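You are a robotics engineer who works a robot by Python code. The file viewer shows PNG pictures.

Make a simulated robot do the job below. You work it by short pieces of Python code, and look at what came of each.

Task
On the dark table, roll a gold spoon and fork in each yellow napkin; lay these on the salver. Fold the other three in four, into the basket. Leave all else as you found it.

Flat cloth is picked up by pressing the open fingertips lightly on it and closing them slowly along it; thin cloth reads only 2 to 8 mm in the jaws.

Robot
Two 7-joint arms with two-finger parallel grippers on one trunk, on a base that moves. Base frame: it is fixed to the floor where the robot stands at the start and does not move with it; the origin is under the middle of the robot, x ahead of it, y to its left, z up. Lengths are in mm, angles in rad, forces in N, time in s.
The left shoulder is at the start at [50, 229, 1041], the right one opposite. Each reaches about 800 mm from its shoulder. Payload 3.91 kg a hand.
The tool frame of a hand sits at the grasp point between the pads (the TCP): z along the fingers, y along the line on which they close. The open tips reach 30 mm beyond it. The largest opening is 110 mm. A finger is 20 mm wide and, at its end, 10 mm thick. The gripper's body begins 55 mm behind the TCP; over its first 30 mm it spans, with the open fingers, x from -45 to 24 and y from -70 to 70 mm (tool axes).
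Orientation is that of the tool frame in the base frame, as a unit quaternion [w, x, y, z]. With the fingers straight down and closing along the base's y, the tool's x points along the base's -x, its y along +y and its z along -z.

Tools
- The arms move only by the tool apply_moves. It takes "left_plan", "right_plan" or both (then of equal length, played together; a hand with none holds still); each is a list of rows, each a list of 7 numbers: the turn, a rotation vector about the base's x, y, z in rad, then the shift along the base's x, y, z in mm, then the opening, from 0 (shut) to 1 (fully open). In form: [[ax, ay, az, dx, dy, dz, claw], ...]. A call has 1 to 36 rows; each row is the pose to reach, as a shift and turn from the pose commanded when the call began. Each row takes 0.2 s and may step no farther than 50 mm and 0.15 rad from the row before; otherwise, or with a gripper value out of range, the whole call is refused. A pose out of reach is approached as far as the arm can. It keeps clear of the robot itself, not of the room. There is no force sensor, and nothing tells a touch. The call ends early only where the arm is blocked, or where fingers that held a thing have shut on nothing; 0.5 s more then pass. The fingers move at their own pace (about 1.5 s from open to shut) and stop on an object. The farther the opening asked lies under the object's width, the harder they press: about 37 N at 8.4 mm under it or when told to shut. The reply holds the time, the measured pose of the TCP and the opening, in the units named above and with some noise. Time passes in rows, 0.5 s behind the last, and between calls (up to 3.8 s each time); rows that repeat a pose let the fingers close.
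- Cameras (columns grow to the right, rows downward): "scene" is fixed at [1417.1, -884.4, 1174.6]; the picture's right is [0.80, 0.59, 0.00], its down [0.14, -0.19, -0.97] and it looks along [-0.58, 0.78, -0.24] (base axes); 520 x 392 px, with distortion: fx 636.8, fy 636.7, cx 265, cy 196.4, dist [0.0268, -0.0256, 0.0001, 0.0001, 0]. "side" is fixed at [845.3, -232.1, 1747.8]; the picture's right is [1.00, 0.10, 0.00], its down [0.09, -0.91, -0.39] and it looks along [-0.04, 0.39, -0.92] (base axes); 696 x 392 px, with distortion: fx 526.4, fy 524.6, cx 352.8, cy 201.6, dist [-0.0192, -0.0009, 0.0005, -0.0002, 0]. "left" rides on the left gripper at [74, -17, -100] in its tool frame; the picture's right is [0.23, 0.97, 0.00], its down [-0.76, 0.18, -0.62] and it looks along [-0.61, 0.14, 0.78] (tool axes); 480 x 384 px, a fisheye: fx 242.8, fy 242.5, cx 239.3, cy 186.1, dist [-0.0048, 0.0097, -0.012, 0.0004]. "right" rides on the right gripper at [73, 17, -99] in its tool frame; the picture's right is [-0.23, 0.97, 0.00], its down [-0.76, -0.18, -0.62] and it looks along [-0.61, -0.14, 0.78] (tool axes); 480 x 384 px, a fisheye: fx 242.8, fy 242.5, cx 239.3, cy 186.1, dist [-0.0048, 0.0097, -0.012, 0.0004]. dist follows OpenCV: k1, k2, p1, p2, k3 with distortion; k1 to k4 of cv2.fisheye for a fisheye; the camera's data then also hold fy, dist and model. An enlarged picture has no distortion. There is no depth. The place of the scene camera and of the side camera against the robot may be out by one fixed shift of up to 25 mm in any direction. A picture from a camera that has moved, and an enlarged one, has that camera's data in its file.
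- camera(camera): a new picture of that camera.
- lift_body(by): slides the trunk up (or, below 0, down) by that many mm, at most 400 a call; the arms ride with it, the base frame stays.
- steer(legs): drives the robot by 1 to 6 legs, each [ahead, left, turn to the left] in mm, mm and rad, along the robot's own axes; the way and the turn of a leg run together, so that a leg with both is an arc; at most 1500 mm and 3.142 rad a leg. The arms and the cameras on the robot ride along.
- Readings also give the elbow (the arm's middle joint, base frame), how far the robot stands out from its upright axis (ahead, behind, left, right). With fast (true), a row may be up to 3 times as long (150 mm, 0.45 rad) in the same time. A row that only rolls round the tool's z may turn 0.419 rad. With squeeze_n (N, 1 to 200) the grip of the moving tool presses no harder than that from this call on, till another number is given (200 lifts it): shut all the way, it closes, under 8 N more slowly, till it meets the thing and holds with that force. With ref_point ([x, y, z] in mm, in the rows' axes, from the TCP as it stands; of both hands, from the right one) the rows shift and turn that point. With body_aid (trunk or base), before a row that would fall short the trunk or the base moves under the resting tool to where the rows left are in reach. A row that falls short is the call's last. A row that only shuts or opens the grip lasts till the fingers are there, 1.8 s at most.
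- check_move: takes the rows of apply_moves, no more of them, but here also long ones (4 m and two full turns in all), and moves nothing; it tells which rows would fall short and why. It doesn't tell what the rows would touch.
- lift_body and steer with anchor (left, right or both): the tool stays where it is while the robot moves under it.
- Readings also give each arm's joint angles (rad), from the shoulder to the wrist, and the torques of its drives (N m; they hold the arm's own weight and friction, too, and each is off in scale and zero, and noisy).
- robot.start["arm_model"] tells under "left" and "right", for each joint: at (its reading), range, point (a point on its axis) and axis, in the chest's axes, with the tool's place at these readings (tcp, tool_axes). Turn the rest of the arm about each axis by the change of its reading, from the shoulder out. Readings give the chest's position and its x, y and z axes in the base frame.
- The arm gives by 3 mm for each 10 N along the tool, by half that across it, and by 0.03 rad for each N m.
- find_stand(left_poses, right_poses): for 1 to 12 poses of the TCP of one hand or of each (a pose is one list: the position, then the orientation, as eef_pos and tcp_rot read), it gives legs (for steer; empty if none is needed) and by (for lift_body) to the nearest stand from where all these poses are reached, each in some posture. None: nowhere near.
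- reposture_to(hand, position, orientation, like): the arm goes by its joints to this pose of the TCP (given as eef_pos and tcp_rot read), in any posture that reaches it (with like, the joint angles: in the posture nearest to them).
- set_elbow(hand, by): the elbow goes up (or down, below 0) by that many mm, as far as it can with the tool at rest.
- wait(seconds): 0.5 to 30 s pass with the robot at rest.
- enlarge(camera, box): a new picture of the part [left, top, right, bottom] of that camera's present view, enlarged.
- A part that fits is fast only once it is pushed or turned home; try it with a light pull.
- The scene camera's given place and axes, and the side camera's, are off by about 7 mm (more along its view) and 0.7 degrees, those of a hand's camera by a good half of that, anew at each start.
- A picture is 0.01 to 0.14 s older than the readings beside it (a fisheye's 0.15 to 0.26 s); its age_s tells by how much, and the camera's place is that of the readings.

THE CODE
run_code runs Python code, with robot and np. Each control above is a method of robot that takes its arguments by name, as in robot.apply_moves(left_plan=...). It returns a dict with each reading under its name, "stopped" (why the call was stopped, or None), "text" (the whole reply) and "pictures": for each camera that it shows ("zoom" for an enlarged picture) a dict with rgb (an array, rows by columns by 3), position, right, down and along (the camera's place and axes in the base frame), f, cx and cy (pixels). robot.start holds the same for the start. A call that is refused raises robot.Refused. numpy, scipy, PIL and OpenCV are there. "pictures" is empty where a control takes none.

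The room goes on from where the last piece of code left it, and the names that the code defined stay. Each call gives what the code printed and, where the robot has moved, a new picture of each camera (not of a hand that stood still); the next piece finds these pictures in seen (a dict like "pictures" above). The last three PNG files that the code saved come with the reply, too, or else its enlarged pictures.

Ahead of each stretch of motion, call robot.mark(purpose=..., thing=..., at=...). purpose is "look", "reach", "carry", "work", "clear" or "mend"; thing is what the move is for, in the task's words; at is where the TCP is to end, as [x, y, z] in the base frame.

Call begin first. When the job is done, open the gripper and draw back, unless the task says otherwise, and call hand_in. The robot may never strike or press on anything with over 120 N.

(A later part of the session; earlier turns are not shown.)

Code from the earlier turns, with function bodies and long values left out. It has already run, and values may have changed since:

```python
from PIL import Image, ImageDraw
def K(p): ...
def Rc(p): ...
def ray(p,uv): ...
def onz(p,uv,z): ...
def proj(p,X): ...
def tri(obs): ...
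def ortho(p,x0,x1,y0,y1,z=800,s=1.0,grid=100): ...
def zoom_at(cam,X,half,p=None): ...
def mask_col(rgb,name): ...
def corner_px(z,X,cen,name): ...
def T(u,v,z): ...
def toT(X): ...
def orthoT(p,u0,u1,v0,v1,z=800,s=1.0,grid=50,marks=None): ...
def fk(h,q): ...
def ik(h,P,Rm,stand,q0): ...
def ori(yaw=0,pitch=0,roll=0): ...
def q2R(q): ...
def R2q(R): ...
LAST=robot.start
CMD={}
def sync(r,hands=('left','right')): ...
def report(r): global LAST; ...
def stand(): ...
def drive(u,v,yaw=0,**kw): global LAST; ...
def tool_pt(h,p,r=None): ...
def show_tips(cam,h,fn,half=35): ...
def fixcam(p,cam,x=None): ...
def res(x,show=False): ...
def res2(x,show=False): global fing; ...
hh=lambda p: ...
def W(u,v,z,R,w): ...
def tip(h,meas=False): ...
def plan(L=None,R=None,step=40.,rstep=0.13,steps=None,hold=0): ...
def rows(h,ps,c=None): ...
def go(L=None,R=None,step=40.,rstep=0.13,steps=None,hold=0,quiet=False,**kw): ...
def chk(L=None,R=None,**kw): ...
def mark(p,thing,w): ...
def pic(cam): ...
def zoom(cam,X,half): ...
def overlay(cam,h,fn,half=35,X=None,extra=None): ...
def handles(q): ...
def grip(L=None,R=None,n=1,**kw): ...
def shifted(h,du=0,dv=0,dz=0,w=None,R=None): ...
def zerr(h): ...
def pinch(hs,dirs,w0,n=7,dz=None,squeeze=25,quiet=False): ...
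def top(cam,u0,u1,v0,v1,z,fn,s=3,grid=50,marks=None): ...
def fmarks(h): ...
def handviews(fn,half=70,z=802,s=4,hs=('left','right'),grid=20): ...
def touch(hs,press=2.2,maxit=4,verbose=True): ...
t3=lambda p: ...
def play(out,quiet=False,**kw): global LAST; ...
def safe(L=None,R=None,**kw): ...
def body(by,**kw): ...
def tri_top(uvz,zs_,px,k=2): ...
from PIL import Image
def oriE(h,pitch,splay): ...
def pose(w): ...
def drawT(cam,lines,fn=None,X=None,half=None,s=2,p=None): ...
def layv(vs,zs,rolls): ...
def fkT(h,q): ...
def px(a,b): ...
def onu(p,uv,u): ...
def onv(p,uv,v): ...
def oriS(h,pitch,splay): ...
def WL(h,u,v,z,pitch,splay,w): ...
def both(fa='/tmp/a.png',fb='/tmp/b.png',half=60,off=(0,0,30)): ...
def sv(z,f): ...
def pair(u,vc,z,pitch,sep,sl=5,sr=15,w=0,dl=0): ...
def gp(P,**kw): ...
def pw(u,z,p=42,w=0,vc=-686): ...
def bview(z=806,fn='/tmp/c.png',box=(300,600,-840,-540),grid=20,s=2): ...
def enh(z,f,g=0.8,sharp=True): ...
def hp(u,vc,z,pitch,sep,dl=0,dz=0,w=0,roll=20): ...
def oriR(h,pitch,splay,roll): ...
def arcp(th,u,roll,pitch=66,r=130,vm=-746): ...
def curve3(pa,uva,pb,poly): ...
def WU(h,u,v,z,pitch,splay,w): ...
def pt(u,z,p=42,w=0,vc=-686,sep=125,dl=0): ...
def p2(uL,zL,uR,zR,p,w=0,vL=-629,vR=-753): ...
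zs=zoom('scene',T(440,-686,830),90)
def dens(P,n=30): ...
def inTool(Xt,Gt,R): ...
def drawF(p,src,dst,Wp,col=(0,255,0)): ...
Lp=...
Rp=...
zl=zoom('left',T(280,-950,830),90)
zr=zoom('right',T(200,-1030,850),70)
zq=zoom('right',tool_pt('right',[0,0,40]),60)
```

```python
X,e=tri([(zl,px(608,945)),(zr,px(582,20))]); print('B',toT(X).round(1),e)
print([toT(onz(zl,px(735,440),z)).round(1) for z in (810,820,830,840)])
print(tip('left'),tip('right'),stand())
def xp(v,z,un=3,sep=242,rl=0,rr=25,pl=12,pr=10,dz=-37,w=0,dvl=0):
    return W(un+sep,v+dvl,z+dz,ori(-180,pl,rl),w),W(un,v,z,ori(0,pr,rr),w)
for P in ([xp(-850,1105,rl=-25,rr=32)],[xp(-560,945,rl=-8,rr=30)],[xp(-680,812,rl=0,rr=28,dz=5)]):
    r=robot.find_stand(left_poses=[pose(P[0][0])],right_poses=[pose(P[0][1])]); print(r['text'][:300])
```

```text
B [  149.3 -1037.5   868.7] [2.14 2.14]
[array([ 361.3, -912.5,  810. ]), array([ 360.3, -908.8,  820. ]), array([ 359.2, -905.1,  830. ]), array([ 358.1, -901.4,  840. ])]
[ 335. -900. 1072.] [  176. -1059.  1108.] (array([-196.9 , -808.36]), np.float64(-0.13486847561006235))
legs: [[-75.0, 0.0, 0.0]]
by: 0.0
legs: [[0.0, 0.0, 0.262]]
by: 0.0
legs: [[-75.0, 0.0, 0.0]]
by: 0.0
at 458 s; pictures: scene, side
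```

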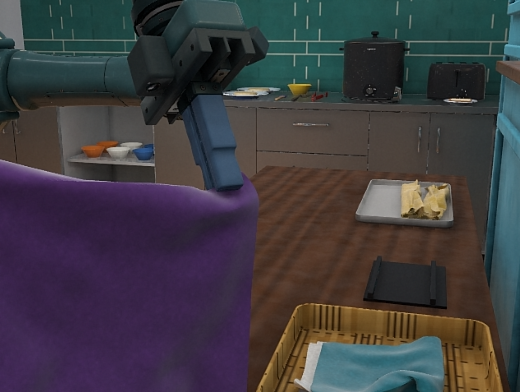

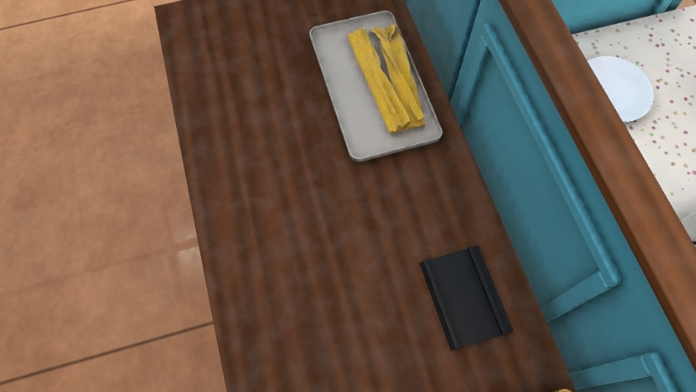

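```python
zl=zoom('left',T(200,-1010,850),50); enh(zl,'a',0.6)
im=Image.open('/tmp/a.png').convert('RGB'); d=ImageDraw.Draw(im)
for uvr,col in (((582,20),(0,255,0)),((617,190),(255,255,0)),((345,312),(255,0,0))):
    zs_=range(800,921,10)
    P=[(proj(zl,onz(zr,px(*uvr),z))[0]+.5)*2 for z in zs_]
    d.line([tuple(p) for p in P],fill=col)
    for p,z in zip(P,zs_): d.ellipse([p[0]-2,p[1]-2,p[0]+2,p[1]+2],fill=col); d.text((p[0]+4,p[1]),str(z),fill=col)
im.save('/tmp/a.png')
```

```text
at 458 s; pictures: a.png
```

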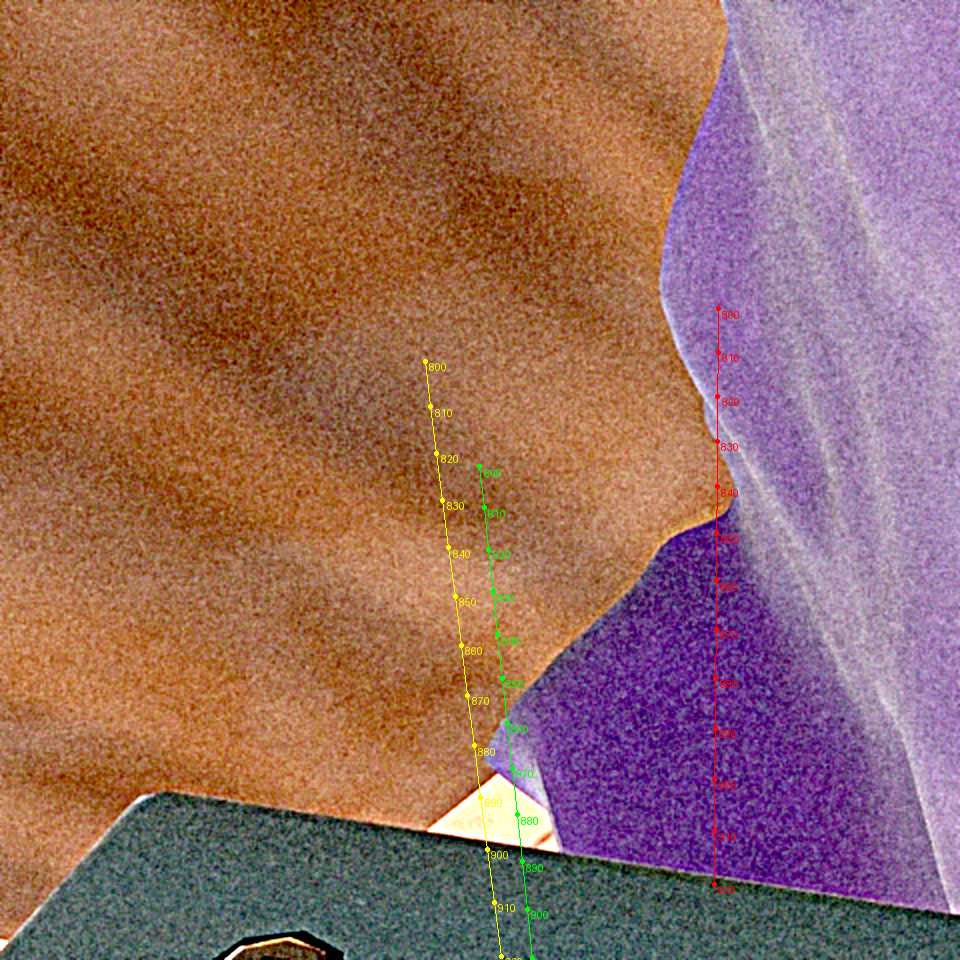

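```python
def xp(v,z,un=0,sep=228,rl=0,rr=25,pl=12,pr=10,dz=-30,w=0,dvl=0,yl=-180,yr=0):
    return W(un+sep,v+dvl,z+dz,ori(yl,pl,rl),w),W(un,v,z,ori(yr,pr,rr),w)
mark('carry','purple napkin',xp(-865,1085)[1])
drive(-290,-770); sync(LAST)
print(tip('left'),tip('right'))
tl=tip('left')
mid=(W(tl[0]-4,tl[1],1065,ori(-158,20,-26),0),W(tl[0]-4-228*np.cos(np.radians(23)),tl[1]-228*np.sin(np.radians(23)),1098,ori(22,30,22),0))
P=[mid,xp(-862,1082,rl=-24,rr=34,pl=16,pr=16),xp(-848,1052,rl=-22,rr=32,pl=14,pr=12),xp(-812,1018,rl=-18,rr=30),xp(-750,985,rl=-14,rr=28),xp(-670,960,rl=-10,rr=28)]
PF=[xp(-560,938,rl=-6,rr=28),xp(-600,915,rl=-4,rr=28),xp(-660,860,rl=0,rr=28,dz=-12),xp(-682,812,rl=0,rr=28,dz=2)]
r=chk(L=[p[0] for p in P+PF],R=[p[1] for p in P+PF])
```

```text
t=459.6 stopped=None
 left: T=[ 230.6 -848.5 1097. ] err=[0. 0. 0.] rerr=0.000 w=2.1 q=[ 1.54  0.14 -1.11  1.48  1.2  -1.49 -1.  ]
 right: T=[   64.  -1020.7  1130. ] err=[0. 0. 0.] rerr=0.000 w=1.8 q=[ 1.56  1.27 -0.84  2.48  1.48 -1.68  0.39]
stand (array([-293.09, -772.6 ]), np.float64(-0.13486847561006235))
[ 242.7  -860.49 1072.31] [   84.14 -1018.74  1107.85]
24 rows: every row is in reach
at 460 s; pictures: scene, right, left, side
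```

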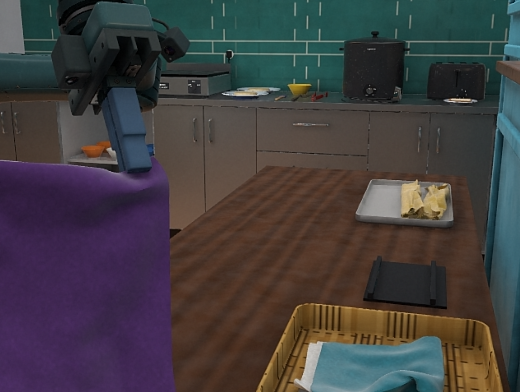

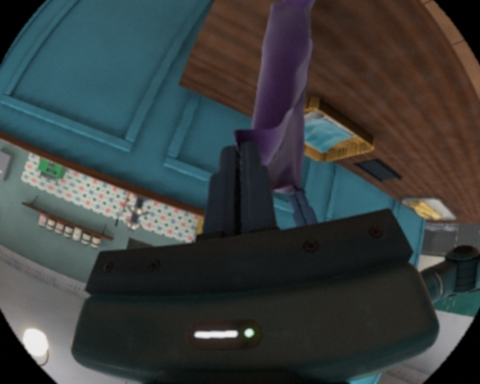

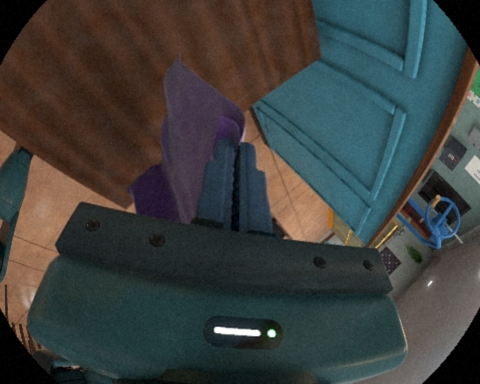

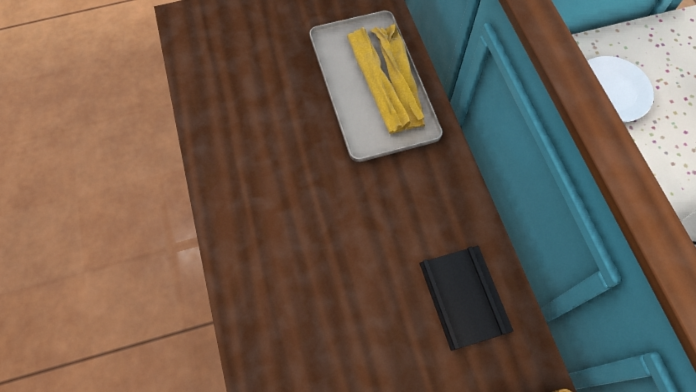

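```python
mark('carry','purple napkin',P[-1][1])
gp(P,steps=[28,28,20,20,25,25])
bview(802,'/tmp/c.png',box=(-60,300,-860,-600),s=2)
zs=zoom('scene',T(110,-700,860),190); sv(zs,'a')
```

```text
Traceback (most recent call last):
  File "code199", line 2, in <module>
    gp(P,steps=[28,28,20,20,25,25])
    ~~^^^^^^^^^^^^^^^^^^^^^^^^^^^^^
  File "code121", line 4, in gp
    def gp(P,**kw): return safe(L=[p[0] for p in P],R=[p[1] for p in P],**kw)
                           ~~~~^^^^^^^^^^^^^^^^^^^^^^^^^^^^^^^^^^^^^^^^^^^^^^
  File "code50", line 18, in safe
    if 'every row is in reach' not in r['text']: raise RuntimeError(r['text'])
                                                 ^^^^^^^^^^^^^^^^^^^^^^^^^^^^^
RuntimeError: right hand would fall short: row 5 (row 5: joint 4 at its end (1 is at the shoulder); short by 6.0 mm and 0.035 rad; another posture of the arm reaches the last pose; with body_aid the robot looks for a place from which the rows are in reach)
at 460 s; pictures: scene, side
```

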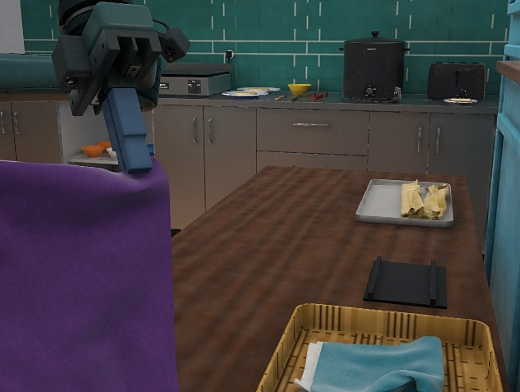

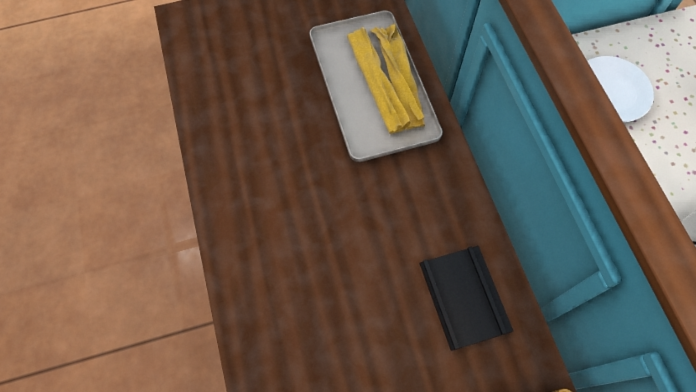

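```python
mid=(W(tl[0]-4,tl[1]+4,1060,ori(-158,20,-26),0),W(tl[0]-4-228*np.cos(np.radians(23)),tl[1]+4-228*np.sin(np.radians(23)),1094,ori(22,22,18),0))
P=[mid,xp(-852,1078,rl=-24,rr=30,pl=16,pr=7),xp(-838,1050,rl=-22,rr=30,pl=14,pr=7),xp(-805,1018,rl=-18,rr=29,pr=8),xp(-745,985,rl=-14,rr=28),xp(-670,960,rl=-10,rr=28)]
mark('carry','purple napkin',P[-1][1])
gp(P,steps=[28,28,20,20,25,25])
bview(802,'/tmp/c.png',box=(-60,300,-860,-600),s=2)
zs=zoom('scene',T(110,-700,860),190); sv(zs,'a')
```

```text
t=465.2 stopped=None
 left: T=[ 223.  -665.5  958.1] err=[ 1.2 -0.6 -0.8] rerr=0.003 w=2.1 q=[ 1.38  0.58 -1.26  1.68  1.33 -1.53 -2.07]
 right: T=[  -4.3 -684.3  986.4] err=[ 0.9 -0.4  0.3] rerr=0.005 w=1.8 q=[ 1.44  0.22 -1.38  2.21  1.22 -1.4   2.  ]
at 466 s; pictures: scene, right, left, side, c.png, a.png
```

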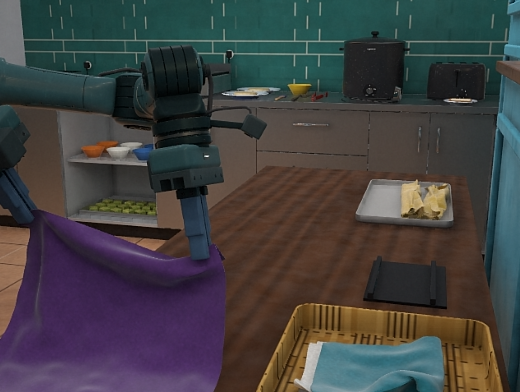

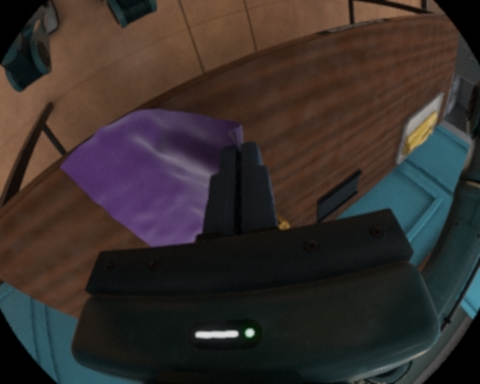

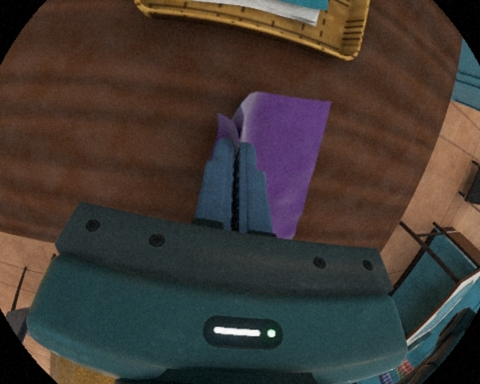

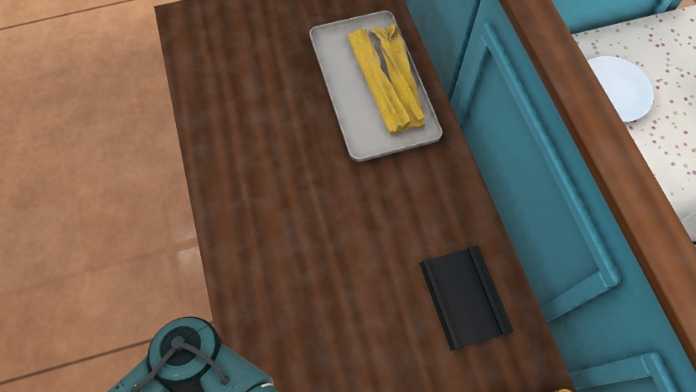

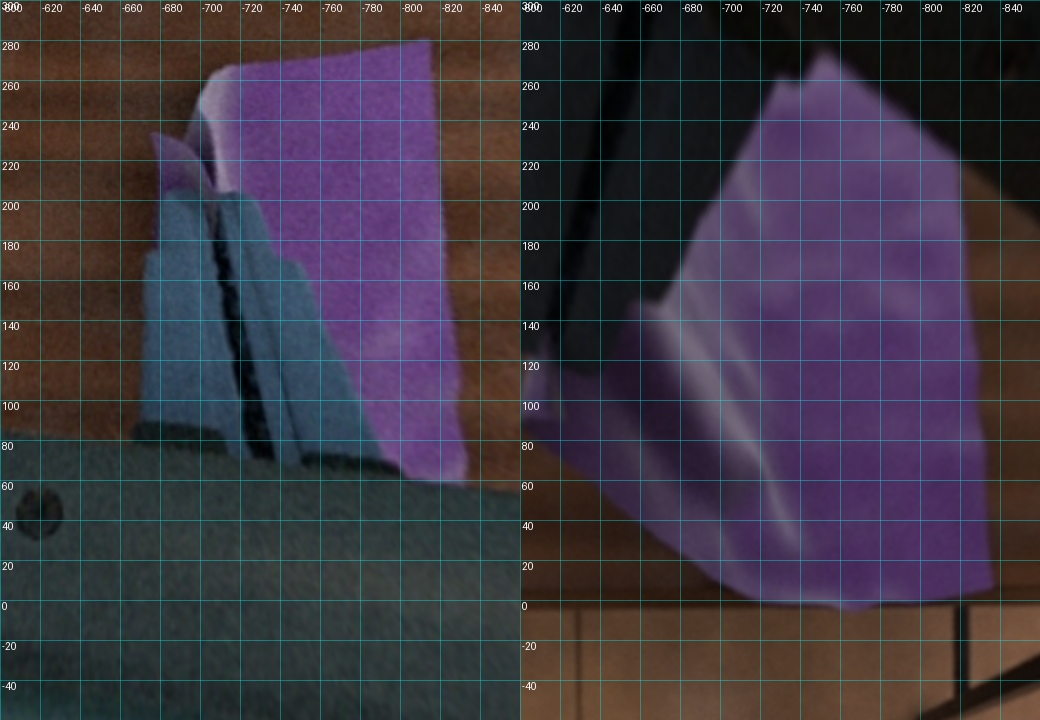

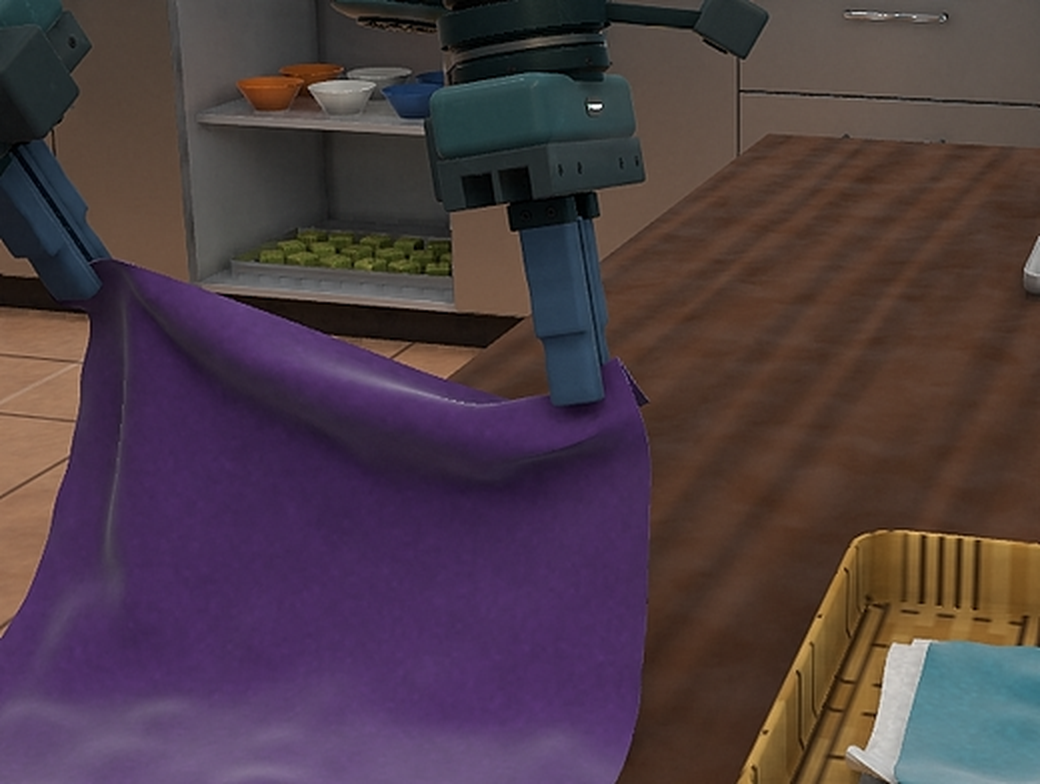

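```python
P=[xp(-615,956,rl=-8,rr=28,dvl=-17,un=-2,sep=229),xp(-555,950,rl=-6,rr=28,dvl=-21,un=-2,sep=229)]
mark('carry','purple napkin',P[-1][1])
gp(P,steps=[18,18])
bview(802,'/tmp/c.png',box=(-60,300,-780,-520),s=2)
zs=zoom('scene',T(110,-640,840),190); sv(zs,'a')
zr=zoom('right',T(0,-670,800),70); enh(zr,'b',0.6)
```

```text
t=468.0 stopped=None
 left: T=[ 221.9 -573.3  948.5] err=[ 1.1 -0.4 -0.7] rerr=0.002 w=2.1 q=[ 1.36  0.8  -1.26  1.73  1.35 -1.53 -2.23]
 right: T=[  -6.8 -569.   975.8] err=[ 0.4 -0.2 -0.3] rerr=0.006 w=1.8 q=[ 1.46 -0.14 -1.45  1.85  1.14 -1.35  2.02]
at 469 s; pictures: scene, right, left, side, c.png, a.png, b.png
```

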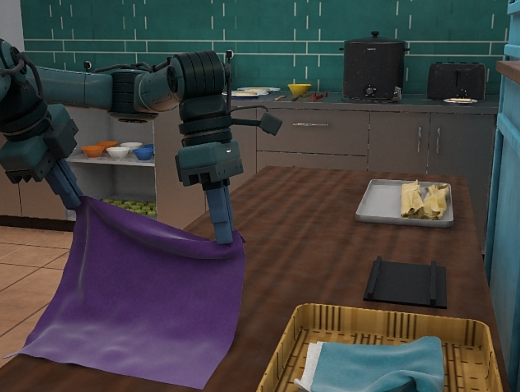

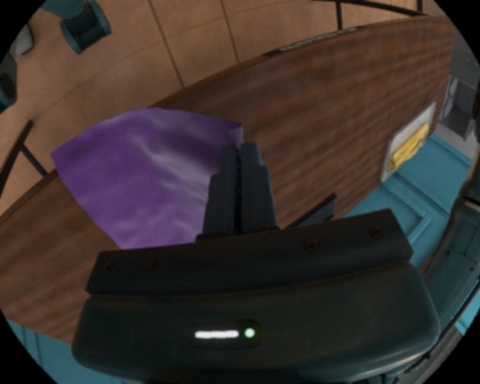

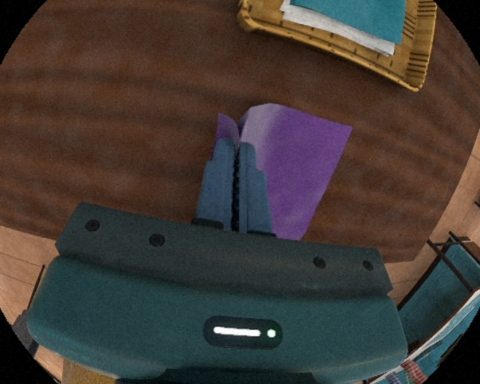

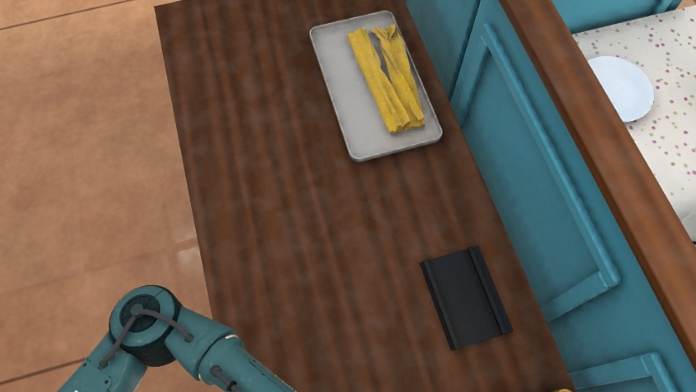

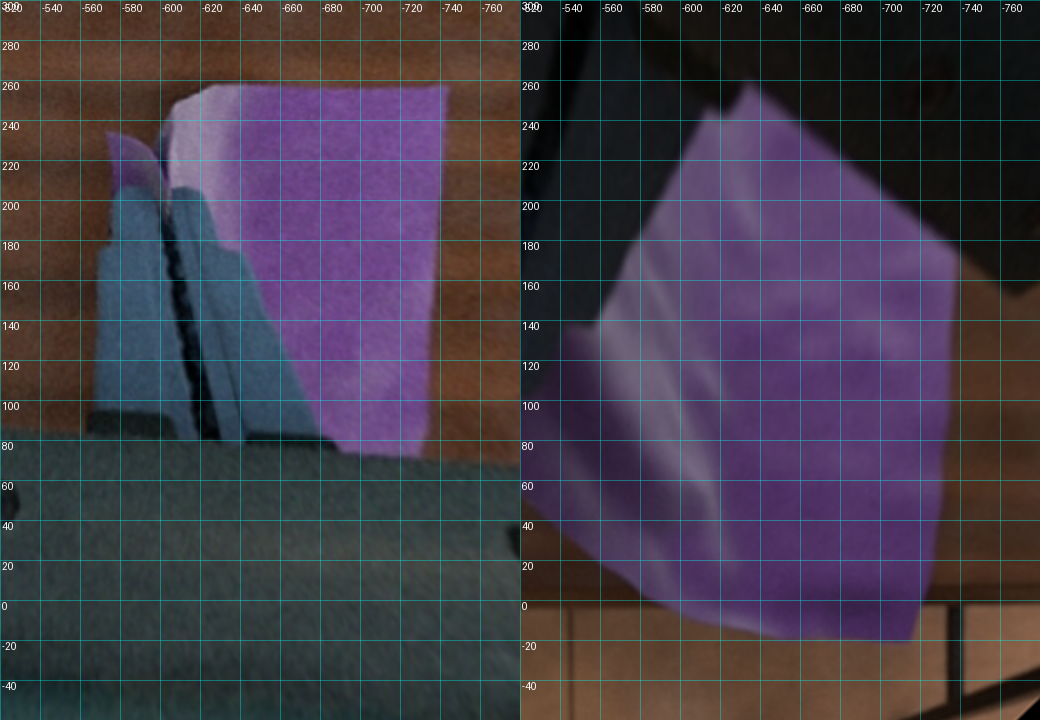

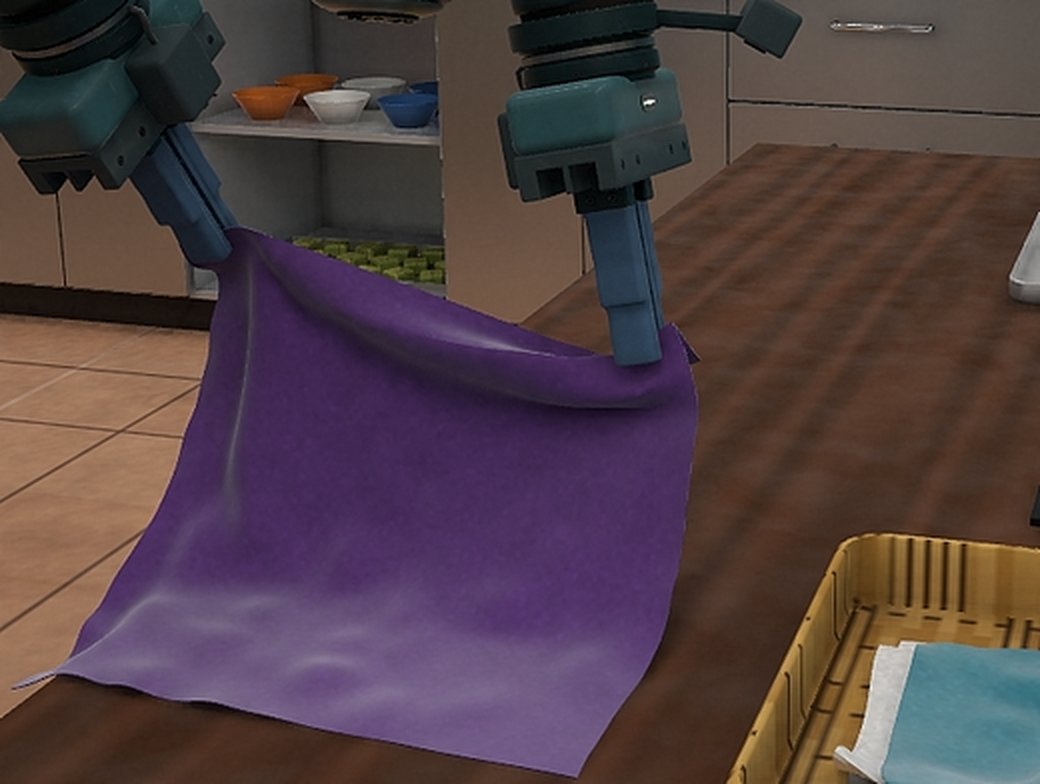

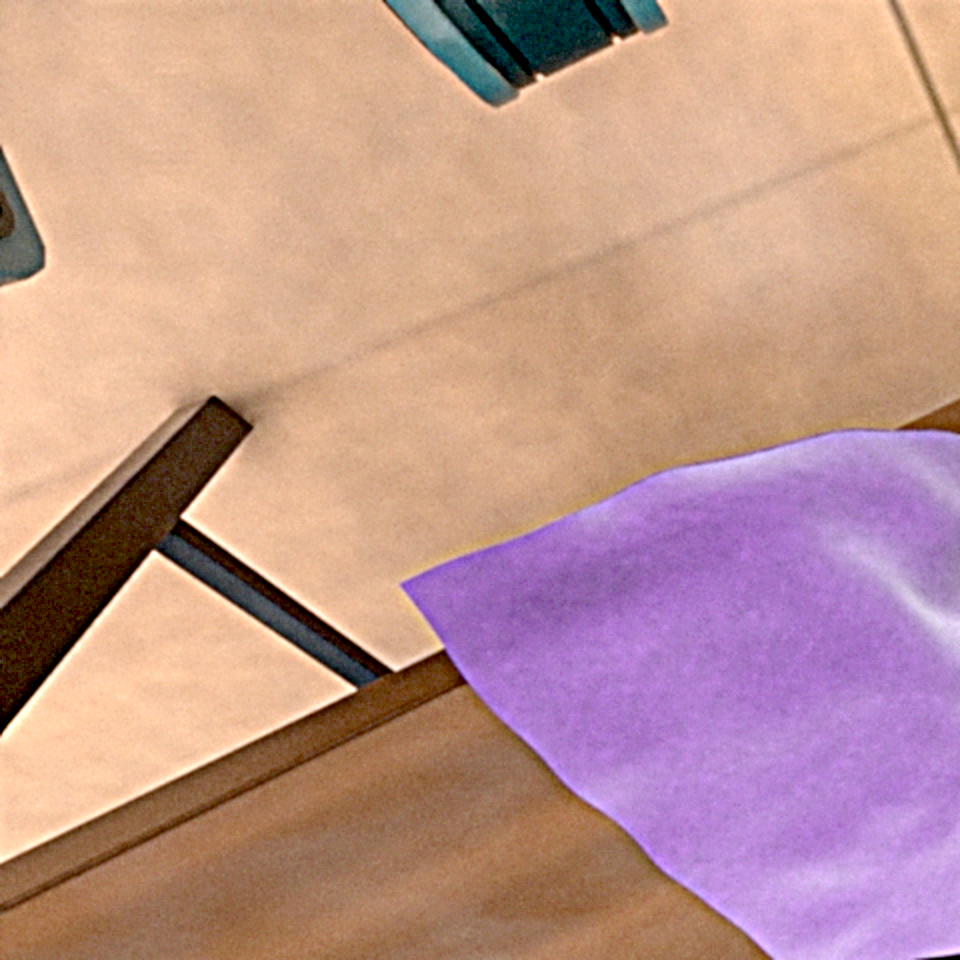

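```python
X,e=tri([(zr,px(402,585)),(zs,px(12,688))]); Bc=toT(X); print('B',Bc.round(1),e)
print('D',toT(onz(zs,px(577,776),801)).round(1))
def x2(vR,zR,vL,zL,rl=0,rr=28,un=-1,uf=229,w=0,wl=None,pl=10,pr=8):
    return W(uf,vL,zL,ori(-180,pl,rl),w if wl is None else wl),W(un,vR,zR,ori(0,pr,rr),w)
P=[x2(-568,932,-588,902,rl=-5),x2(-602,922,-618,894,rl=-3),x2(-650,902,-657,878,rl=0),x2(-685,868,-683,852,rl=2),x2(-702,832,-696,828,rl=3,rr=32)]
mark('work','purple napkin',P[-1][1])
gp(P,steps=[14,18,20,18,15])
zs=zoom('scene',T(110,-660,820),160); sv(zs,'a')
zr=zoom('right',T(-5,-690,810),90); enh(zr,'b',0.6)
bview(802,'/tmp/c.png',box=(-60,300,-780,-520),s=2)
```

```text
B [ -18.6 -723.1  789.3] [3.77 3.77]
D [ 254.8 -747.1  801. ]
t=472.3 stopped=None
 left: T=[ 225.1 -698.   856.5] err=[ 1.3 -0.4 -1. ] rerr=0.006 w=2.1 q=[ 1.29  0.38 -1.44  1.5   1.13 -1.55 -2.03]
 right: T=[  -4.9 -718.6  857. ] err=[ 0.3 -0.8 -0.2] rerr=0.004 w=1.8 q=[ 1.2   0.44 -1.66  2.24  0.86 -1.09  1.92]
at 474 s; pictures: scene, right, left, side, a.png, b.png, c.png
```

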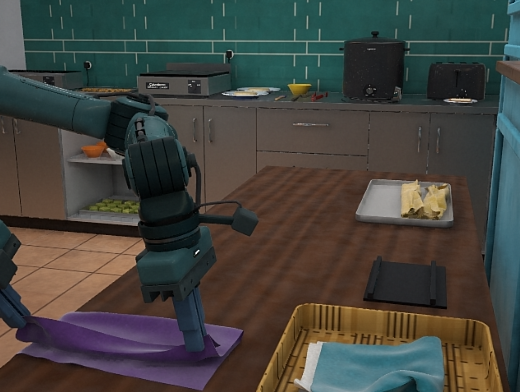

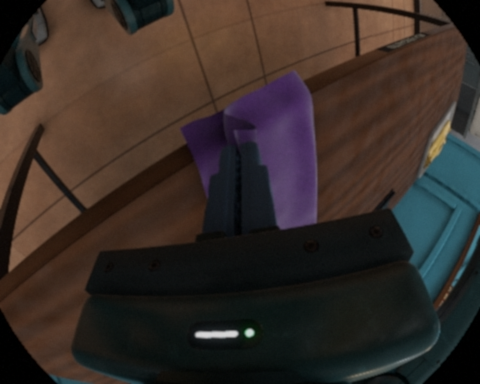

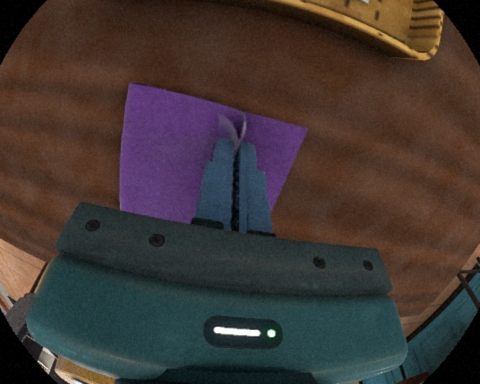

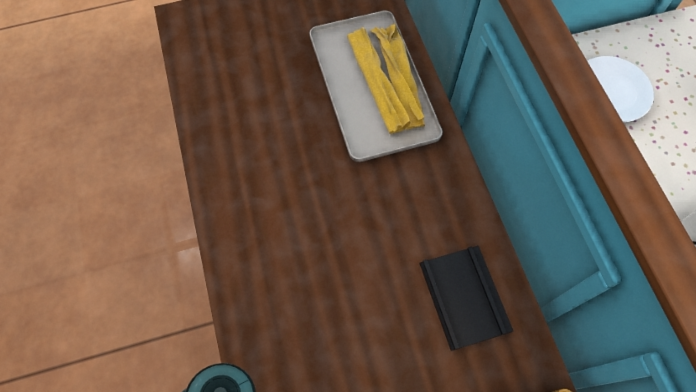

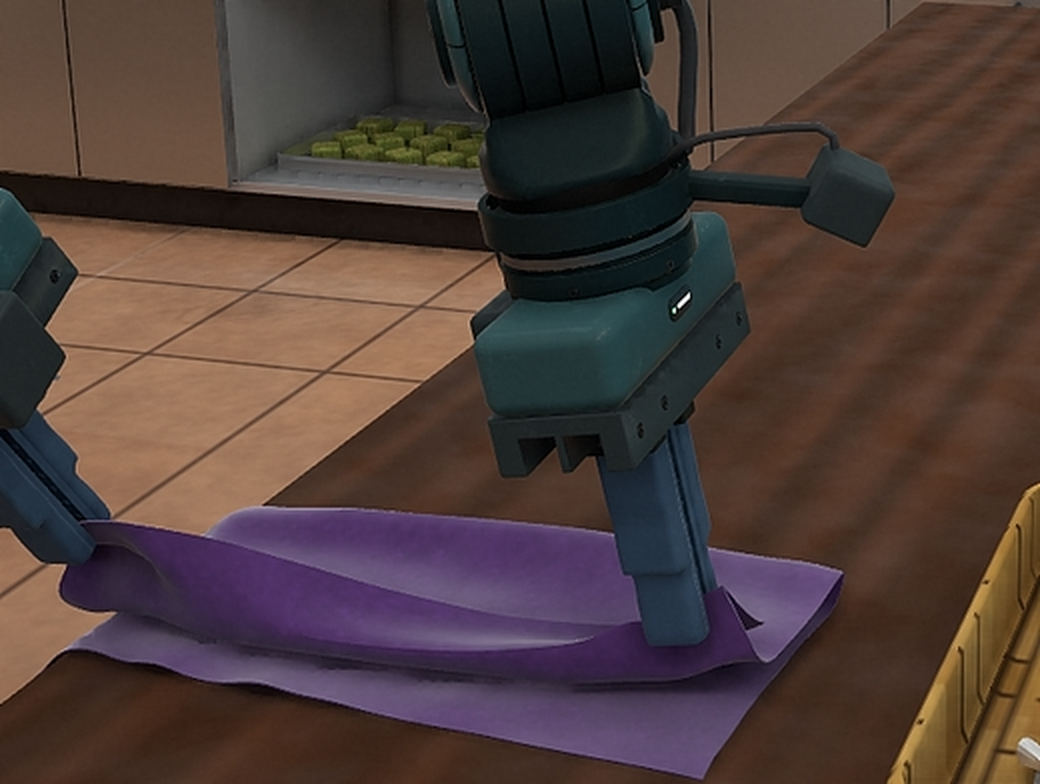

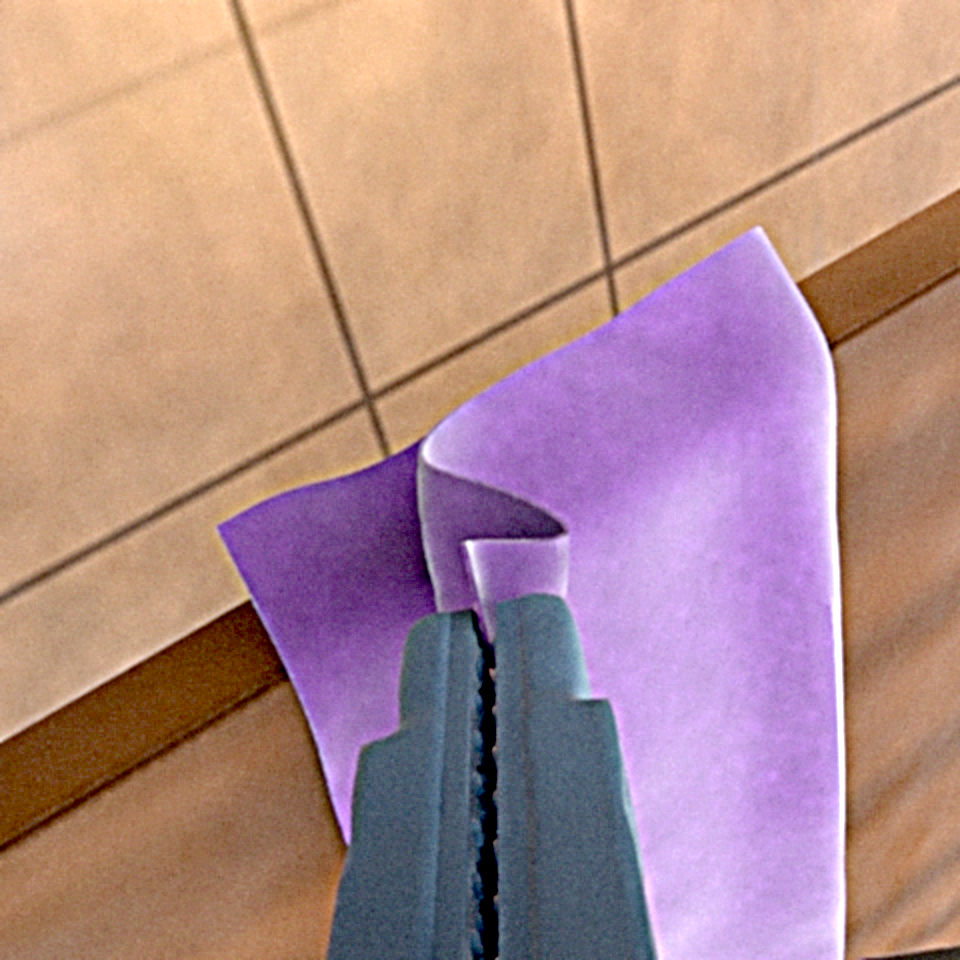

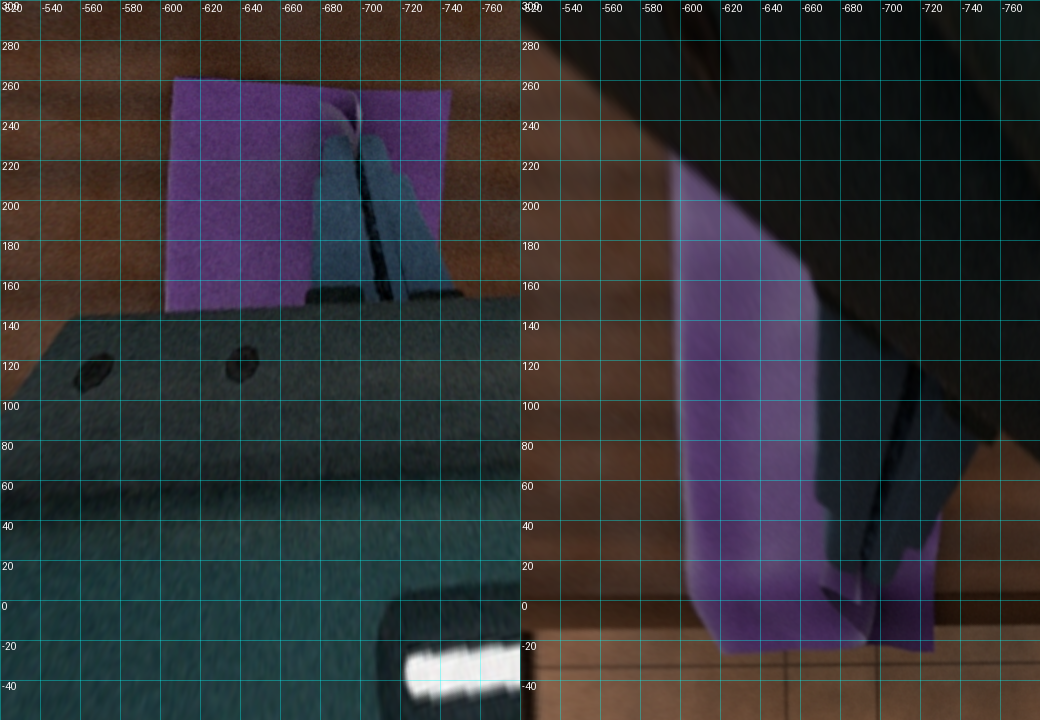

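```python
P=[x2(-716,828,-699,822,rl=4,rr=36),x2(-721,818,-700,815,rl=5,rr=40)]
mark('work','purple napkin',P[-1][1])
gp(P,steps=[8,8])
zs=zoom('scene',T(30,-690,815),60); sv(zs,'a')
zr=zoom('right',T(-5,-700,810),80); enh(zr,'b',0.6)
zl=zoom('left',T(240,-700,810),80); enh(zl,'c',0.6)
```

```text
t=474.7 stopped=None
 left: T=[ 224.8 -703.6  843.8] err=[ 1.  -1.  -0.6] rerr=0.004 w=2.1 q=[ 1.28  0.34 -1.46  1.47  1.1  -1.55 -2.02]
 right: T=[  -5.  -741.   840.9] err=[ 0.2 -0.9  0.1] rerr=0.004 w=1.8 q=[ 1.09  0.61 -1.67  2.28  0.74 -0.89  1.85]
at 475 s; pictures: scene, right, left, side, a.png, b.png, c.png
```

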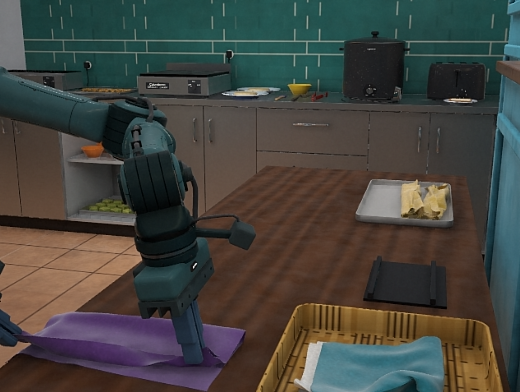

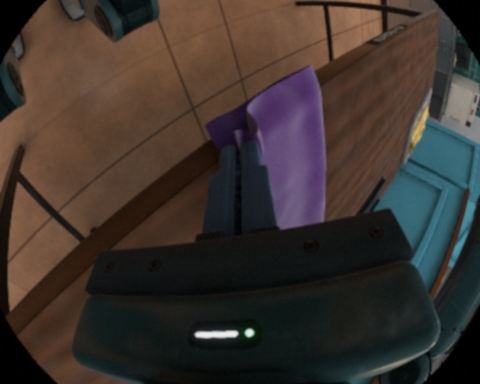

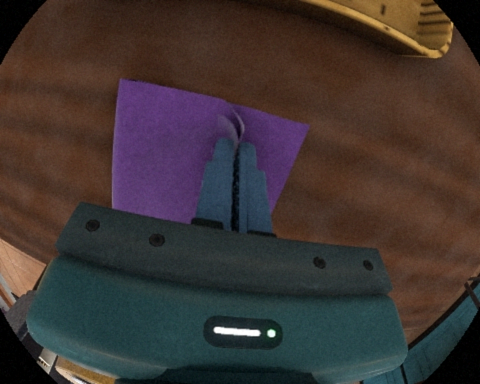

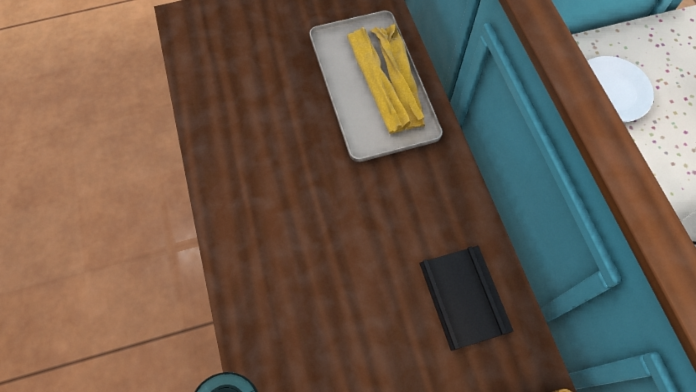

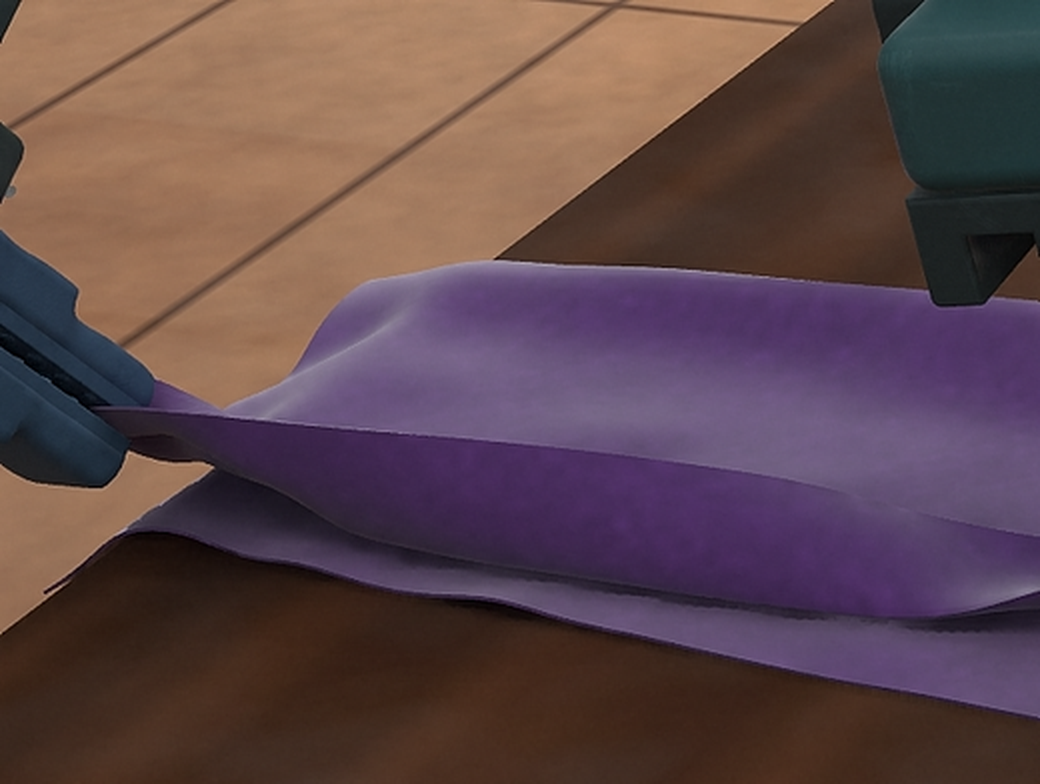

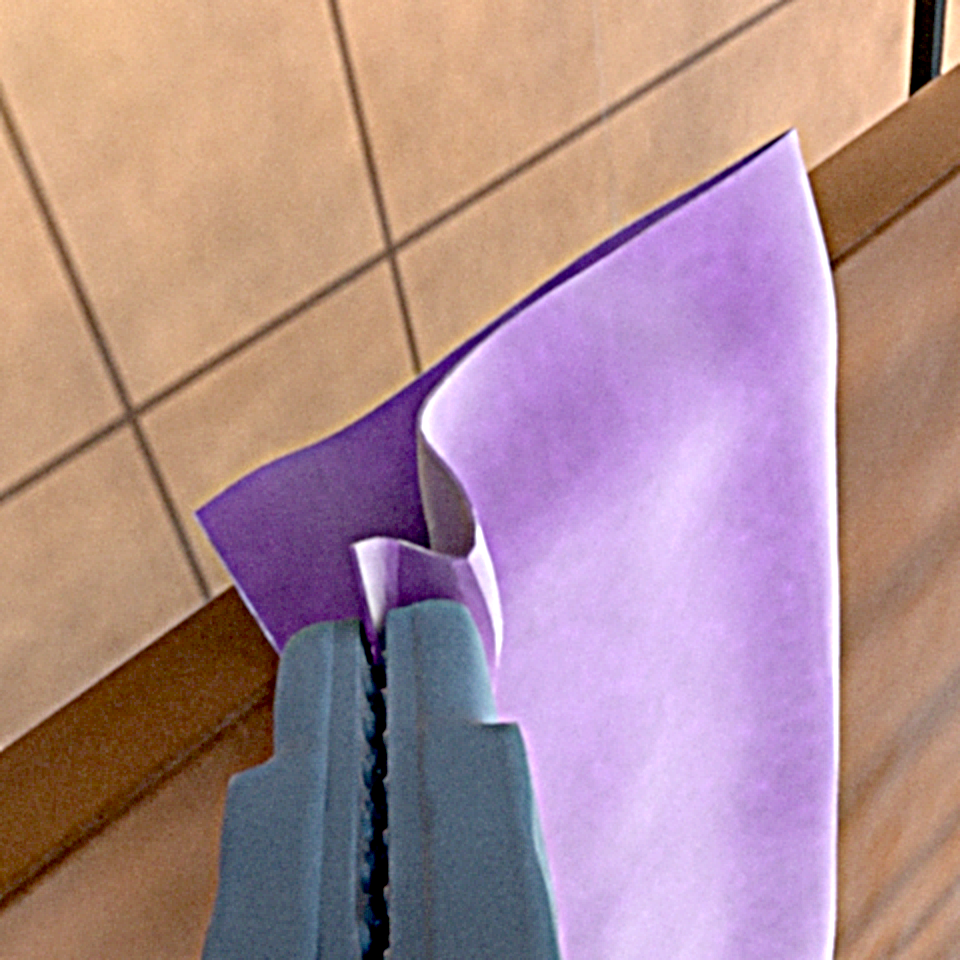

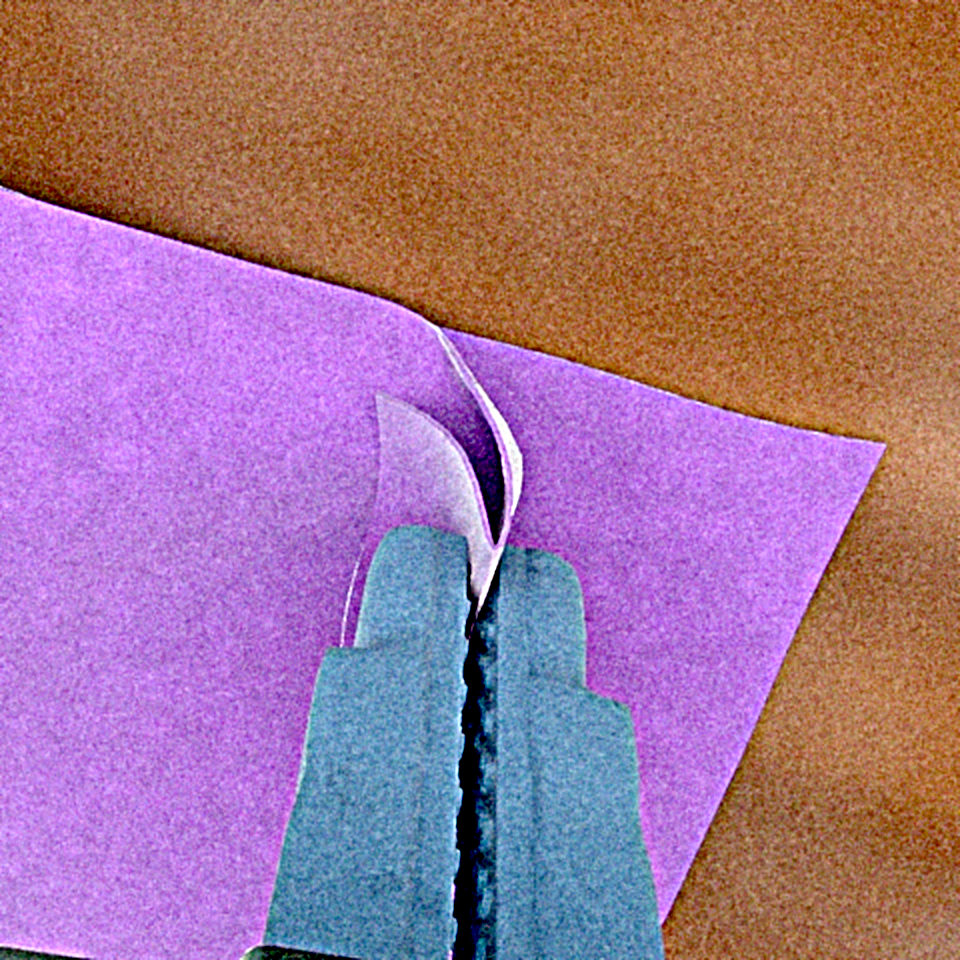

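```python
X,e=tri([(zr,px(197,512)),(zs,px(45,593))]); print('B',toT(X).round(1),e)
X,e=tri([(zr,px(793,130)),(zs,px(345,297))]); print('M?',toT(X).round(1),e)
for uv in [(197,512),(420,375),(793,130)]:
    print(uv,[toT(onz(zr,px(*uv),z)).round(1) for z in (780,786,792,798)])
for uv in [(283,670),(833,265),(836,420),(833,900)]:
    print(uv,[toT(onz(zr,px(*uv),z)).round(1) for z in (801,808)])
print('A',toT(np.array(zr['position'])), inTool(toT(onz(zr,px(352,545),822)),tip('right'),CMD['right'][1]),[toT(onz(zr,px(352,545),z)).round(1) for z in (815,820,825)])
bview(802,'/tmp/c.png',box=(-60,300,-780,-520),s=2.4)
top('scene',-60,300,-780,-520,802,'/tmp/b.png',s=2.4,grid=20)
```

```text
B [ -17.  -725.3  785. ] [1.43 1.43]
M? [ -22.6 -613.2  797.5] [2.37 2.37]
(197, 512) [array([ -12.8, -721.5,  780. ]), array([ -16.5, -724.3,  786. ]), array([ -20.2, -727.2,  792. ]), array([ -23.9, -730. ,  798. ])]
(420, 375) [array([ -11., -678.,  780.]), array([ -14.8, -682.6,  786. ]), array([ -18.6, -687.3,  792. ]), array([ -22.4, -692. ,  798. ])]
(793, 130) [array([  -9.8, -584. ,  780. ]), array([ -13.6, -592.6,  786. ]), array([ -17.5, -601.2,  792. ]), array([ -21.3, -609.9,  798. ])]
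(283, 670) [array([   1.8, -727.9,  801. ]), array([  -4.1, -731.4,  808. ])]
(833, 265) [array([   3.1, -602.1,  801. ]), array([  -2.9, -612.8,  808. ])]
(836, 420) [array([  34.3, -599. ,  801. ]), array([  26.5, -609.9,  808. ])]
(833, 900) [array([ 190.5, -589.3,  801. ]), array([ 173.7, -600.8,  808. ])]
A [-101.2  -788.69  922.61] [22.47 -0.43 -8.79] [array([ -19.1, -720.5,  815. ]), array([ -23. , -723.6,  820. ]), array([ -26.8, -726.8,  825. ])]
at 475 s; pictures: c.png, b.png
```

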